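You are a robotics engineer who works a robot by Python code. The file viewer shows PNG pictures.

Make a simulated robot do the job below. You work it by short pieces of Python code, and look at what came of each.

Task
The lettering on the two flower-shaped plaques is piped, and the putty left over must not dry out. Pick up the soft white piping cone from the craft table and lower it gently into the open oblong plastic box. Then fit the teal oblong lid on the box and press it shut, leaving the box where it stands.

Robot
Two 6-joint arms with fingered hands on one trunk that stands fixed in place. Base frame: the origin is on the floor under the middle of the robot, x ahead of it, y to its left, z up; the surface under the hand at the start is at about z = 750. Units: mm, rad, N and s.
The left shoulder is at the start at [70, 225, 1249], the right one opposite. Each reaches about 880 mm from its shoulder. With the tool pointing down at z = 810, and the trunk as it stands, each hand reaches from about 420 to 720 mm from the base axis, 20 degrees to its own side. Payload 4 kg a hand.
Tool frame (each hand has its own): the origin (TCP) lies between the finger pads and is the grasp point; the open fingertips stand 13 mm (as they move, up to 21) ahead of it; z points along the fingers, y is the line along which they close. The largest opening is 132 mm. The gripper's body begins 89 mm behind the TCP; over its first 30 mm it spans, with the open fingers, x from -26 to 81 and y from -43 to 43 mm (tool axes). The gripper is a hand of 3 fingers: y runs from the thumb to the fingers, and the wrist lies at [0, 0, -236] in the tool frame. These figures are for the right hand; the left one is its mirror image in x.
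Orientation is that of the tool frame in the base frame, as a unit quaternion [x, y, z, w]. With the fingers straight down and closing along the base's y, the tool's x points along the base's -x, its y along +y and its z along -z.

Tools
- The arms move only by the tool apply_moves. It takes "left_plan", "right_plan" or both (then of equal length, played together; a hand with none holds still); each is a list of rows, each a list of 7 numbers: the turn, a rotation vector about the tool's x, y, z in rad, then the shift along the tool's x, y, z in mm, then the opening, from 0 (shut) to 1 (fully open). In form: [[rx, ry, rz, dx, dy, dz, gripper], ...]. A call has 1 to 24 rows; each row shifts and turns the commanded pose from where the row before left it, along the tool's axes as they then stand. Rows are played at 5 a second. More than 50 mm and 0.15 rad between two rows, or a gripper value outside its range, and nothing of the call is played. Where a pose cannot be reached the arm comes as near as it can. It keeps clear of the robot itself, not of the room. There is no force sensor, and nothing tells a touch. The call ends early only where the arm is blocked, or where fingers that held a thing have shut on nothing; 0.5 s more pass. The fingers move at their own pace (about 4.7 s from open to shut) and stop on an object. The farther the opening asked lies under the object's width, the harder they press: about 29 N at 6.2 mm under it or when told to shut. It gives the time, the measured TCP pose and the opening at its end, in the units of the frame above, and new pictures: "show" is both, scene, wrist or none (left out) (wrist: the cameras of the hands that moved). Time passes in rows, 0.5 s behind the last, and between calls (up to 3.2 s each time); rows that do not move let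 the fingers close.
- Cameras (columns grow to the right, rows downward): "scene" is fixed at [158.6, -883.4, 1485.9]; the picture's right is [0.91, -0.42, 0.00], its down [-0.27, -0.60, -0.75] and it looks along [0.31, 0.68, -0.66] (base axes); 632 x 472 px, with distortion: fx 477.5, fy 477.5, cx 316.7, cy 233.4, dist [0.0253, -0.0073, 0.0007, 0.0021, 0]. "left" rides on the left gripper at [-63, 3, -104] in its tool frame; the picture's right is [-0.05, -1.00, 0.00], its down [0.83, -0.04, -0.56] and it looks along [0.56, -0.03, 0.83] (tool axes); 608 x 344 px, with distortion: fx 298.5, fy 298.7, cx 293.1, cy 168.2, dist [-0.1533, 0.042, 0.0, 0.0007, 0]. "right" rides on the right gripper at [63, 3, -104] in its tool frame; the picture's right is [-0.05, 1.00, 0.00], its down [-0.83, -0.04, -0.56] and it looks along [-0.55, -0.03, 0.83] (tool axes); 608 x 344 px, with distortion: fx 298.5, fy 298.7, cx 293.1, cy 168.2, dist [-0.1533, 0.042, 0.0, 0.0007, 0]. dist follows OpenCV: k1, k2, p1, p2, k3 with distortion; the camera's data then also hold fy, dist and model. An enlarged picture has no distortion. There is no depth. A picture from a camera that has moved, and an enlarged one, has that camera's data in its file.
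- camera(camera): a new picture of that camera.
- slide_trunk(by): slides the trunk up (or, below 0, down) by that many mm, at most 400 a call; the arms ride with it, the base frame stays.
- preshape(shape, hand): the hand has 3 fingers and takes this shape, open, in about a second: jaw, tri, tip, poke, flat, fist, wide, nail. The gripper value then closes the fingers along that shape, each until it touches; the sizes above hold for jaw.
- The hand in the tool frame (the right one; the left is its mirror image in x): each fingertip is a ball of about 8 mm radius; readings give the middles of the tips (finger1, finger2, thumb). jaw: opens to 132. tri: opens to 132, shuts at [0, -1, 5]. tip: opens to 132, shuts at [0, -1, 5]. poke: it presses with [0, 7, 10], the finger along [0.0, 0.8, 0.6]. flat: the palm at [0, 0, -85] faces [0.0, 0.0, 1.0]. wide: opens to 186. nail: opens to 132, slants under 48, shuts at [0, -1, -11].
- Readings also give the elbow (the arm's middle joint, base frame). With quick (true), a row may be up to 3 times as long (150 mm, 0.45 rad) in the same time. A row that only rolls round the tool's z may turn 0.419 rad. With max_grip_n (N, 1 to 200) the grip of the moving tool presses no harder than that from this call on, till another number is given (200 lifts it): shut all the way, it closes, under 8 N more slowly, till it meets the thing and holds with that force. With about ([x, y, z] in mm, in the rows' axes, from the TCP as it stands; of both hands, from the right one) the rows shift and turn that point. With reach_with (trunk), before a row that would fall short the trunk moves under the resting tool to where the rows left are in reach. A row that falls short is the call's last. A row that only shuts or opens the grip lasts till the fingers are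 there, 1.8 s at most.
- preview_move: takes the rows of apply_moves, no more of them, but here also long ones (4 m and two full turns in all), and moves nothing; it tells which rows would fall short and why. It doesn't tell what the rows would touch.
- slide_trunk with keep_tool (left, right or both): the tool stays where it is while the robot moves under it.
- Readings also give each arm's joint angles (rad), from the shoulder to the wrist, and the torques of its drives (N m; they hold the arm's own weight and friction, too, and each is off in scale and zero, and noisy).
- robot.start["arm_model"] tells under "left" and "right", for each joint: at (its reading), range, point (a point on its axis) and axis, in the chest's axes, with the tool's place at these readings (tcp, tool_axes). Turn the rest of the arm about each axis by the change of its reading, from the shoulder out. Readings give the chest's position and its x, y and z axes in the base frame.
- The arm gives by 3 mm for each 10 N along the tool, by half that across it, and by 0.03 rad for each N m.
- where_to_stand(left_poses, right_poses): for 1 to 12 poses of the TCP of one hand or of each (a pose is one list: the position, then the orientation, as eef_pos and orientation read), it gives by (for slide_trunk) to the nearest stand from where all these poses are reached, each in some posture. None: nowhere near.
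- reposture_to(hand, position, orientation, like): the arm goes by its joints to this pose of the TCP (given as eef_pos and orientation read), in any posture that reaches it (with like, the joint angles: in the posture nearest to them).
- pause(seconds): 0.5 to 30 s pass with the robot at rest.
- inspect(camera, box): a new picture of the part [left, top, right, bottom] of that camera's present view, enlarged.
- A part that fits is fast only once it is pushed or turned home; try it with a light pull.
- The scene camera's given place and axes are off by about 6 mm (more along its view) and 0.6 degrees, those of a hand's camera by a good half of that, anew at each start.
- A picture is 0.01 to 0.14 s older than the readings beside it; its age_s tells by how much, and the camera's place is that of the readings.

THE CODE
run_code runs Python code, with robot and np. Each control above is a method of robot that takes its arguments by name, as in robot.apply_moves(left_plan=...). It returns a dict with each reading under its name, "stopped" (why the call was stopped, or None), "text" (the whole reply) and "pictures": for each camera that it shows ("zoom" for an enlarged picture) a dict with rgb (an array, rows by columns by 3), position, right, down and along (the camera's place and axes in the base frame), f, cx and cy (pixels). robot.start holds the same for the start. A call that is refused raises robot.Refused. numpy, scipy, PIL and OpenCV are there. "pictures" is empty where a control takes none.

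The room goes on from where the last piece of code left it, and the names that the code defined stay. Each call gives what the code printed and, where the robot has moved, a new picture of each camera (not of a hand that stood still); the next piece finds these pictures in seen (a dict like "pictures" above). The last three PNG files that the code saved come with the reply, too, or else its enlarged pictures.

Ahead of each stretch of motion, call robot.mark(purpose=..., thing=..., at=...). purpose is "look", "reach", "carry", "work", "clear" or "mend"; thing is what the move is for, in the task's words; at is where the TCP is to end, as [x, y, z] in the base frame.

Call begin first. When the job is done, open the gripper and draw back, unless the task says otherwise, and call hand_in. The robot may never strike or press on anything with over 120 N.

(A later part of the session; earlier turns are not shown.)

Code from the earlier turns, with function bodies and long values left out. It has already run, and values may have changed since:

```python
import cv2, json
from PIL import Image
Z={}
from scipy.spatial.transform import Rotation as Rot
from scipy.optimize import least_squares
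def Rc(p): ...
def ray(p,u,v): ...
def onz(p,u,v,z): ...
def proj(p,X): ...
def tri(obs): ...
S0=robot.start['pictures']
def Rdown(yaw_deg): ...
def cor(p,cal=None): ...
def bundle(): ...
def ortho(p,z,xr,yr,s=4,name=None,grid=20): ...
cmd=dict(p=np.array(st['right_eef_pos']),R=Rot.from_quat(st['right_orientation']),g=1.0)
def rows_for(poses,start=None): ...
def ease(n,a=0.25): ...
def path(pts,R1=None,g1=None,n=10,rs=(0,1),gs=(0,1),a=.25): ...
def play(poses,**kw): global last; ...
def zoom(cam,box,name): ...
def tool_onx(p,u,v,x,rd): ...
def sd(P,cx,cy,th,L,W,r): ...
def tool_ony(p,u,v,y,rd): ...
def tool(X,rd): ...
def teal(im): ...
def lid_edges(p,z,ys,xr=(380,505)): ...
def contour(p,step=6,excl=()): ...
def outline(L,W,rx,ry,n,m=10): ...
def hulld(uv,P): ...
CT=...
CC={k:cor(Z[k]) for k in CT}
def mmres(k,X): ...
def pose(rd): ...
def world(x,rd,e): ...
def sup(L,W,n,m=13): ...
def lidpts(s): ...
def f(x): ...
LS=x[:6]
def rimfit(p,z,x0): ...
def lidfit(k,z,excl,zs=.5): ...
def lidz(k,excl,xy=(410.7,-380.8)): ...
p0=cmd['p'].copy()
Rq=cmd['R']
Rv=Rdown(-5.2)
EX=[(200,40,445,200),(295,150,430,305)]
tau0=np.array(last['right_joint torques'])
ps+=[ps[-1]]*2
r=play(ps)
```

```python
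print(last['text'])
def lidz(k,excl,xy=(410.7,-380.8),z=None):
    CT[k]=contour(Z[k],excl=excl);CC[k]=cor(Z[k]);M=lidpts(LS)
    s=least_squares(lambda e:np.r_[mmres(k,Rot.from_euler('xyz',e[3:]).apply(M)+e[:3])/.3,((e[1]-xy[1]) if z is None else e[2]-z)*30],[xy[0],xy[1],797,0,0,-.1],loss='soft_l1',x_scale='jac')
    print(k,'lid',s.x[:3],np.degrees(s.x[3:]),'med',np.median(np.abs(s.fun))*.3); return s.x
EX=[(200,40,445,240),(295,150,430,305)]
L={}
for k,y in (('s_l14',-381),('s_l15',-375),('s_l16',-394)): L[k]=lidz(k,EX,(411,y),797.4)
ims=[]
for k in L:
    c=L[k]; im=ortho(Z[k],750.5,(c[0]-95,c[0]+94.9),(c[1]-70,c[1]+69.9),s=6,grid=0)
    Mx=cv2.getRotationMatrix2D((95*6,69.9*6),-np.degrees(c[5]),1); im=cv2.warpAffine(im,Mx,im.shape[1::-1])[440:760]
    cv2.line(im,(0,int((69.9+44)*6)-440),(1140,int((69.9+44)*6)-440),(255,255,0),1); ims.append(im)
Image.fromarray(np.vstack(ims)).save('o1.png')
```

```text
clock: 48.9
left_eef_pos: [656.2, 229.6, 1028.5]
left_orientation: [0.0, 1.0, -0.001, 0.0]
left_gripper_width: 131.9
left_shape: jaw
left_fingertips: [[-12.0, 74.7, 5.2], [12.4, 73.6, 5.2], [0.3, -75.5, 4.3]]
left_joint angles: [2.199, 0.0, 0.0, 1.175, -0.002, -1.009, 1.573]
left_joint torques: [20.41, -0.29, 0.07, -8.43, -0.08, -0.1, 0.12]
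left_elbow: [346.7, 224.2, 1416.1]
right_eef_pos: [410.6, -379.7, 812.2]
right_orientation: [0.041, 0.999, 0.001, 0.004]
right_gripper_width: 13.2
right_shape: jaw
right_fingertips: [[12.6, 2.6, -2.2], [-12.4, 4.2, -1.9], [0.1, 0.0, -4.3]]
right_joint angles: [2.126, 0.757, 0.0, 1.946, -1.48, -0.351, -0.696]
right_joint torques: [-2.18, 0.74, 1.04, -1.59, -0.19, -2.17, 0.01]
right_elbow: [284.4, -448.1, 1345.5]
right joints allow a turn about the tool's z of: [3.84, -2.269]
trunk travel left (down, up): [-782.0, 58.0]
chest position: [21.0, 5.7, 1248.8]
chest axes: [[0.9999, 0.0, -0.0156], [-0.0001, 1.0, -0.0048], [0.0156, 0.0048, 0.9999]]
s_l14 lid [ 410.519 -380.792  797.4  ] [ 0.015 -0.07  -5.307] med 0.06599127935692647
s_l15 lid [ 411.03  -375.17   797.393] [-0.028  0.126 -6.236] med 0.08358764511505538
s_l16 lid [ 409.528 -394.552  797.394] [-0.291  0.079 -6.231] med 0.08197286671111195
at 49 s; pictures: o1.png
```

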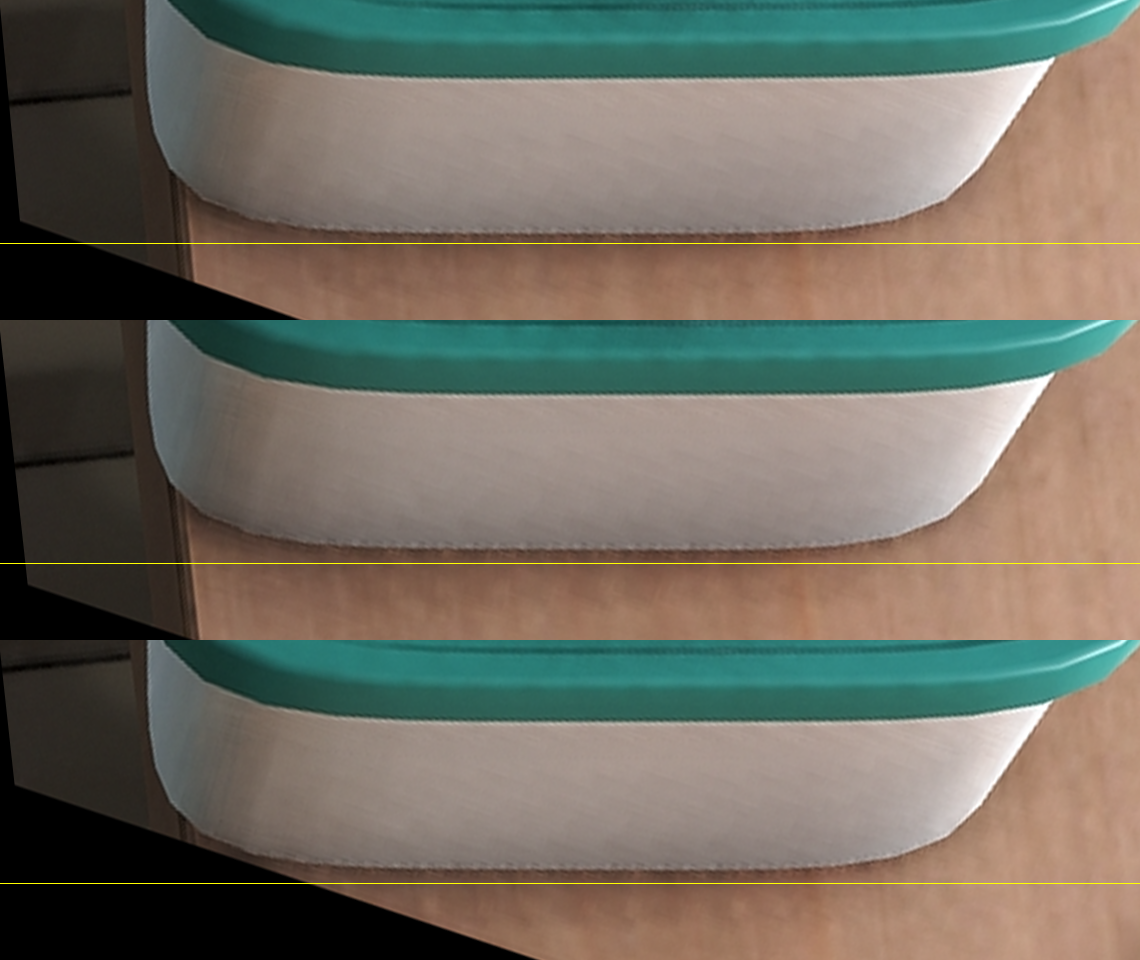

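```python
robot.mark(purpose='reach',thing='teal oblong lid',at=[407,-393,810])
Rv=cmd['R']
ps=[([409,-385.5,802],Rv,0),([409,-383.5,809],Rv,0),([409,-382,817],Rv,0),([409,-382,825],Rv,0),([409,-382,831],Rv,0)]
n=19
for i in range(1,n+1):
    u=i/n; ps.append(([409-1.5*u,-382-11*u,831+3*np.sin(np.pi*u)-2*u],Rdown(-5.2-1.0*u),112/132*u))
r=play(ps)
zoom('scene',[262,262,382,356],'s_l17');zoom('right',[120,0,480,280],'r_l17');
```

```text
stopped None cmd [ 407.5 -393.   829. ] meas [407.4, -393.1, 827.0] rot err deg [-0.102  0.235  0.126] w 112.1
 tips [[12.2, 64.4, 6.2], [-12.0, 63.3, 6.8], [0.3, -65.3, 3.6]] q [2.215, 0.85, 0.0, 1.979, -1.492, -0.459, -0.724] tau [7.65, -4.41, 0.94, 0.53, 0.31, -0.3, -0.01]
at 54 s; pictures: scene, right, left, s_l17.png, r_l17.png
```

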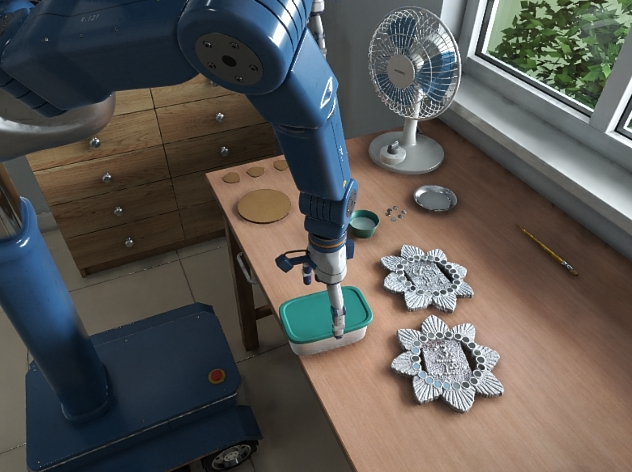

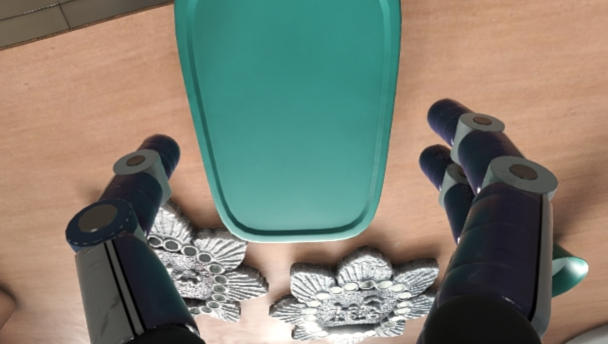

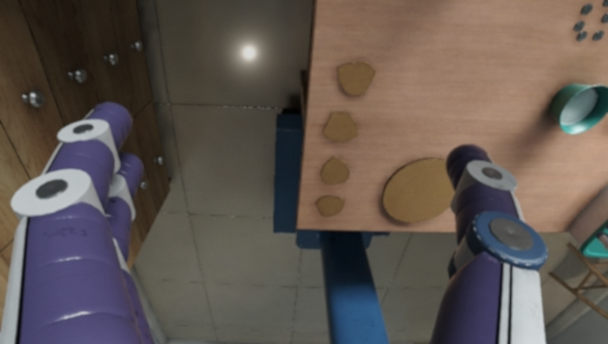

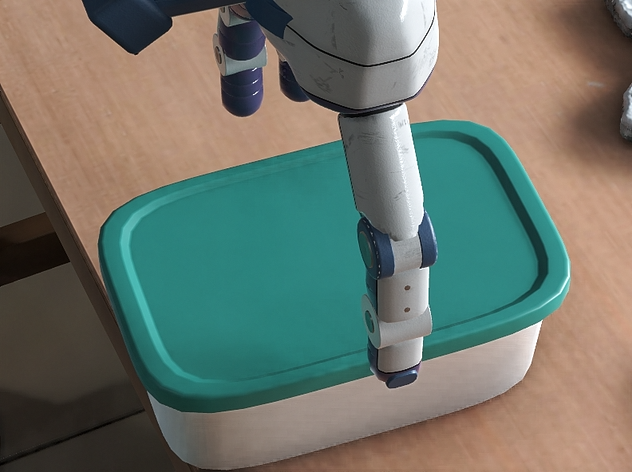

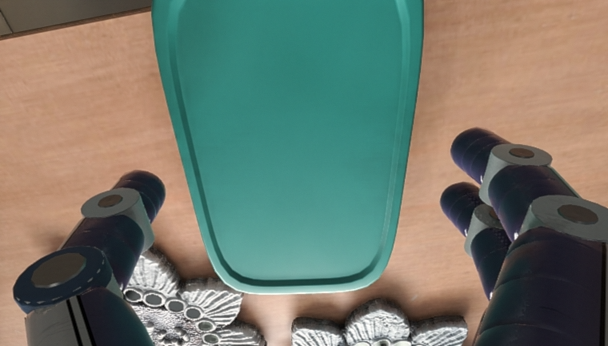

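```python
c=lidz('s_l17',[(325,90,445,395)],(410,-395),796.3)
tgt=np.array([c[0]-3,c[1]-.8,808.])
ps=path([[tgt[0],tgt[1],818],tgt],Rdown(np.degrees(c[5])),108/132,n=5,a=.4)
ps+=[(tgt,ps[-1][1],97/132),(tgt,ps[-1][1],86/132),(tgt,ps[-1][1],86/132)]
robot.mark(purpose='reach',thing='teal oblong lid',at=[float(v) for v in tgt])
r=play(ps,max_grip_n=12)
zoom('scene',[262,270,382,364],'s_l18')
robot.mark(purpose='work',thing='teal oblong lid',at=[float(v) for v in tgt+[0,0,6]])
r=play(path([tgt+[0,0,6]],None,None,n=3,a=.45))
zoom('scene',[262,270,382,364],'s_l19');
```

```text
s_l17 lid [ 409.996 -394.663  796.3  ] [ 0.179 -0.08  -6.527] med 0.07982170557862713
stopped None cmd [ 406.996 -395.463  808.   ] meas [406.9, -395.7, 805.9] rot err deg [0.242 0.216 0.104] w 94.7
 tips [[12.8, 55.1, 5.0], [-11.8, 54.4, 4.5], [-0.3, -57.8, 3.6]] q [2.128, 0.806, 0.0, 1.934, -1.484, -0.379, -0.709] tau [7.77, -4.22, 0.69, 0.15, 0.28, -0.26, -0.03]
stopped None cmd [ 406.996 -395.463  814.   ] meas [408.2, -396.9, 812.9] rot err deg [0.242 0.216 0.218] w 94.5
 tips [[12.8, 55.1, 5.0], [-11.8, 54.4, 4.5], [-0.2, -57.0, 3.8]] q [2.154, 0.826, 0.0, 1.944, -1.484, -0.403, -0.724] tau [7.75, -3.87, 1.02, 0.35, 0.28, -0.33, -0.1]
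at 58 s; pictures: scene, right, s_l18.png, s_l19.png
```

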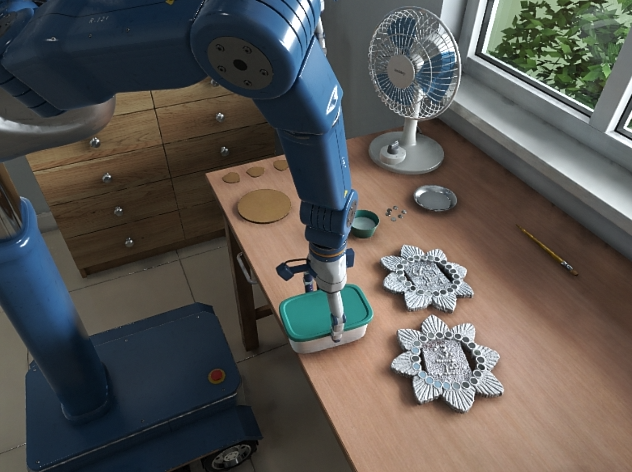

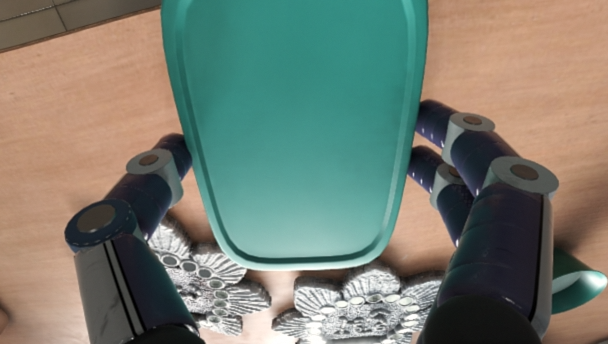

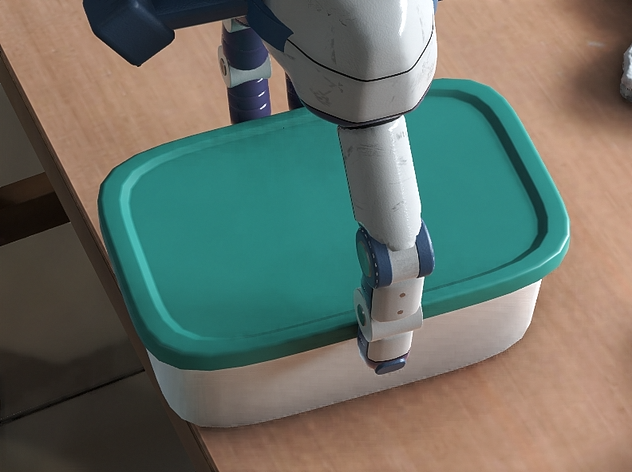

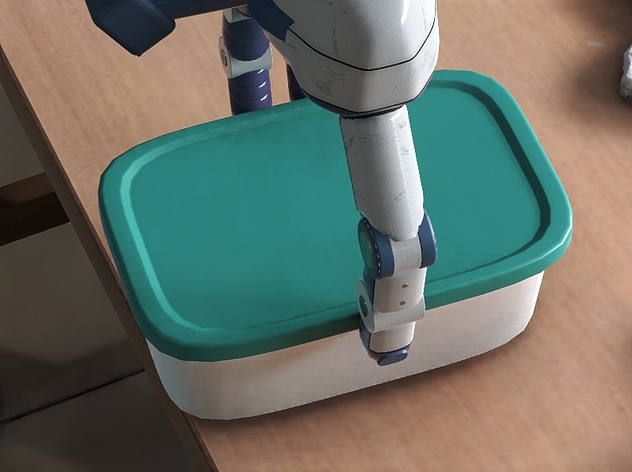

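```python
t2=tgt+[-1.7,12,-.7]
robot.mark(purpose='mend',thing='oblong plastic box',at=[float(v) for v in t2])
r=play(path([tgt+[-1.3,9.5,5.5],t2],Rdown(-4.6),None,n=6,a=.4))
zoom('scene',[262,262,382,356],'s_l20');lidz('s_l20',[(205,40,440,160),(315,60,440,385)],(408,-383),796.3);
```

```text
stopped None cmd [ 405.296 -383.463  807.3  ] meas [405.6, -383.9, 805.1] rot err deg [0.243 0.334 0.014] w 94.5
 tips [[12.8, 55.1, 5.0], [-11.8, 54.4, 4.5], [-0.2, -57.0, 3.8]] q [2.119, 0.768, 0.0, 1.955, -1.51, -0.356, -0.677] tau [7.9, -2.58, 0.89, 0.45, 0.21, -0.28, -0.03]
s_l20 lid [ 408.999 -381.67   796.303] [ 0.19   0.175 -4.932] med 0.097903981319774
at 59 s; pictures: scene, right, s_l20.png
```

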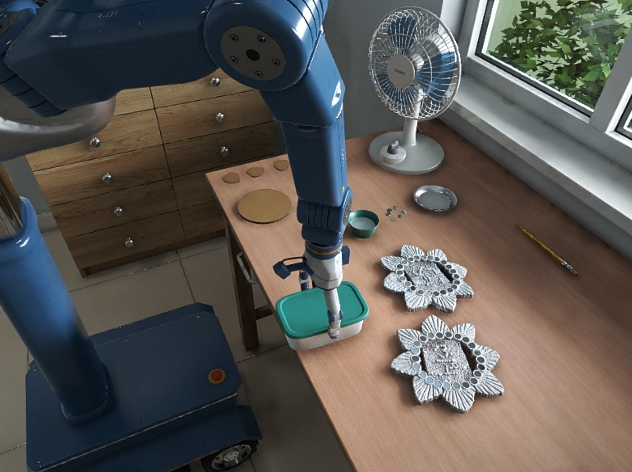

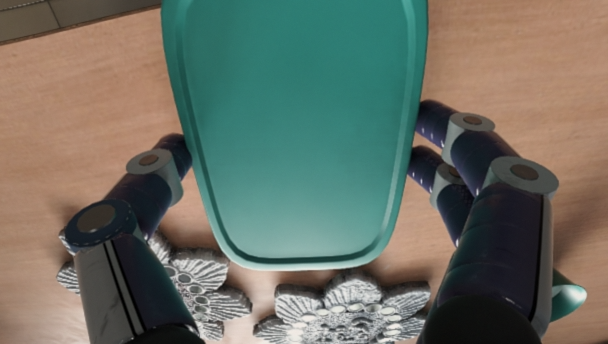

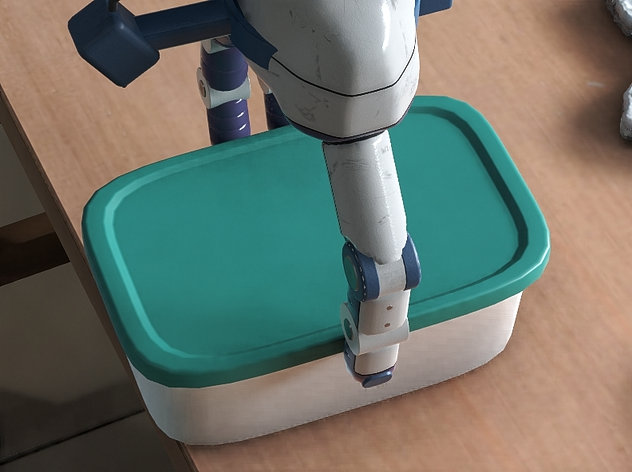

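```python
robot.mark(purpose='clear',thing='teal oblong lid',at=[450,-350,940])
p0=cmd['p'].copy(); cmd['g']=112/132
ps=[(p0,cmd['R'],112/132)]+path([p0+[0,0,35],[450,-350,940]],None,1.0,n=10,a=.35)
r=play(ps)
zoom('scene',[262,262,382,356],'s_l21');lidz('s_l21',[],(408,-383),796.3)
fin=robot.camera(camera='scene')['pictures']['scene']
Image.fromarray(np.hstack([cv2.resize(p['rgb'][140:460,200:600],None,fx=1.7,fy=1.7) for p in (S0['scene'],fin)])).save('cmp.png')
```

```text
stopped None cmd [ 450. -350.  940.] meas [449.9, -349.6, 937.8] rot err deg [0.014 0.344 0.129] w 129.6
 tips [[11.8, 73.8, 4.9], [-11.8, 75.0, 5.3], [-0.3, -75.3, 4.0]] q [2.498, 0.658, 0.0, 2.044, -1.051, -0.592, -0.969] tau [7.48, -4.56, 0.98, -1.53, 0.21, -0.32, -0.06]
s_l21 lid [ 408.681 -382.383  796.302] [ 0.249 -0.029 -4.756] med 0.05489437056229031
at 63 s; pictures: scene, right, s_l21.png, cmp.png
```

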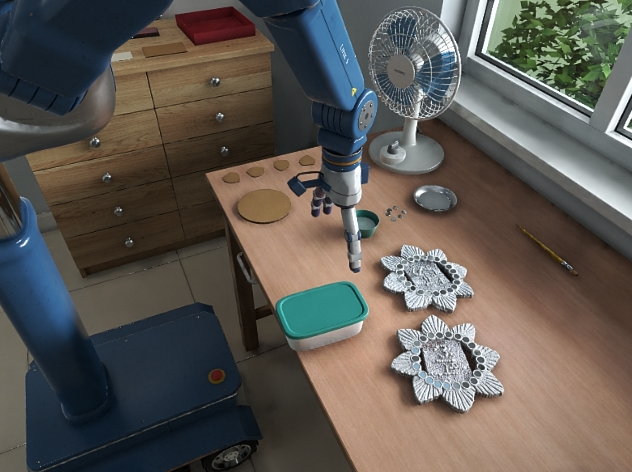

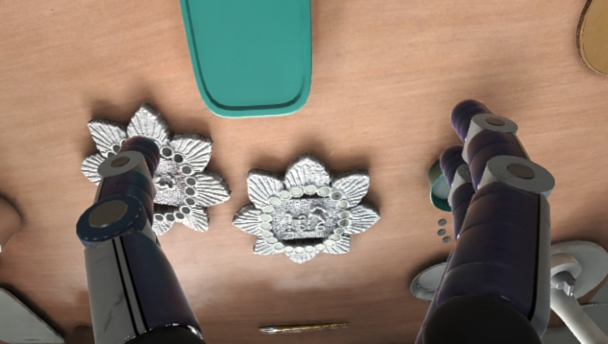

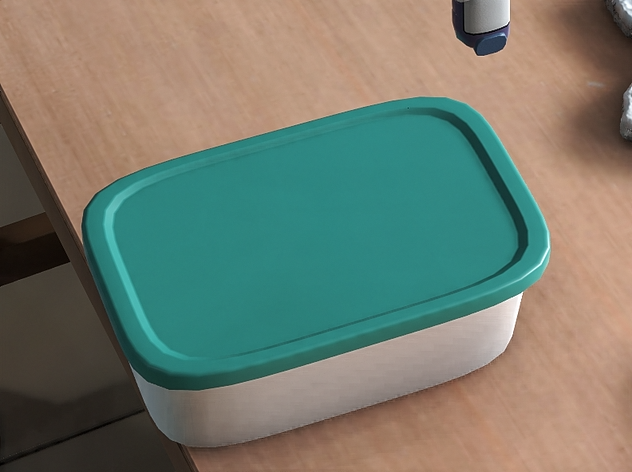

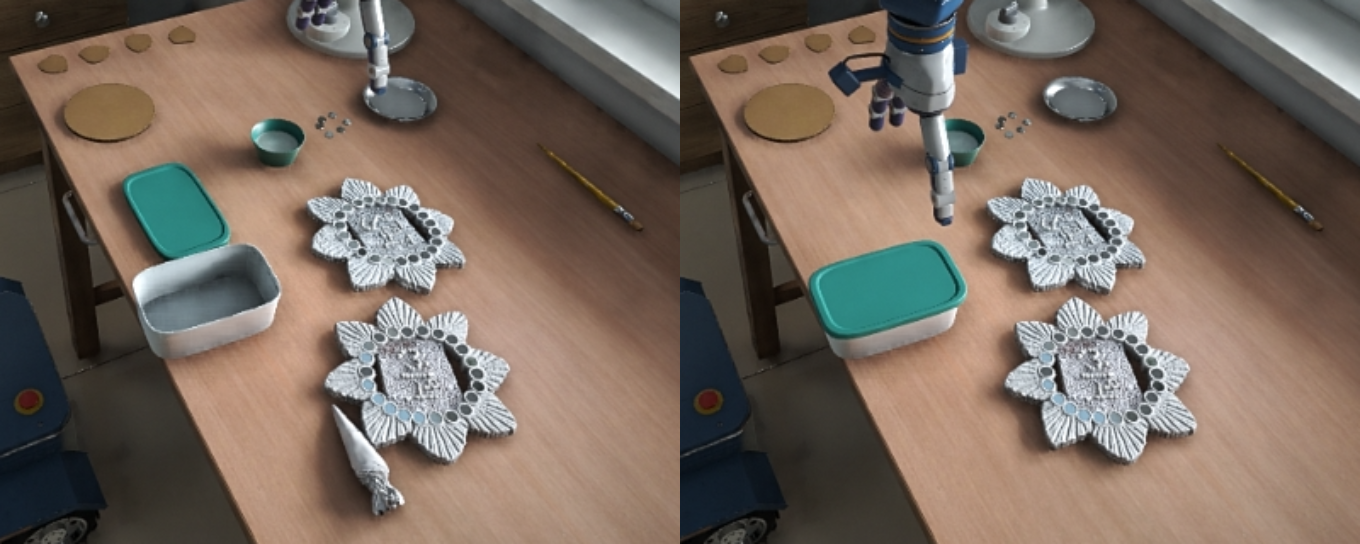

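Request:
hand_in()

```text
Handed in.
```

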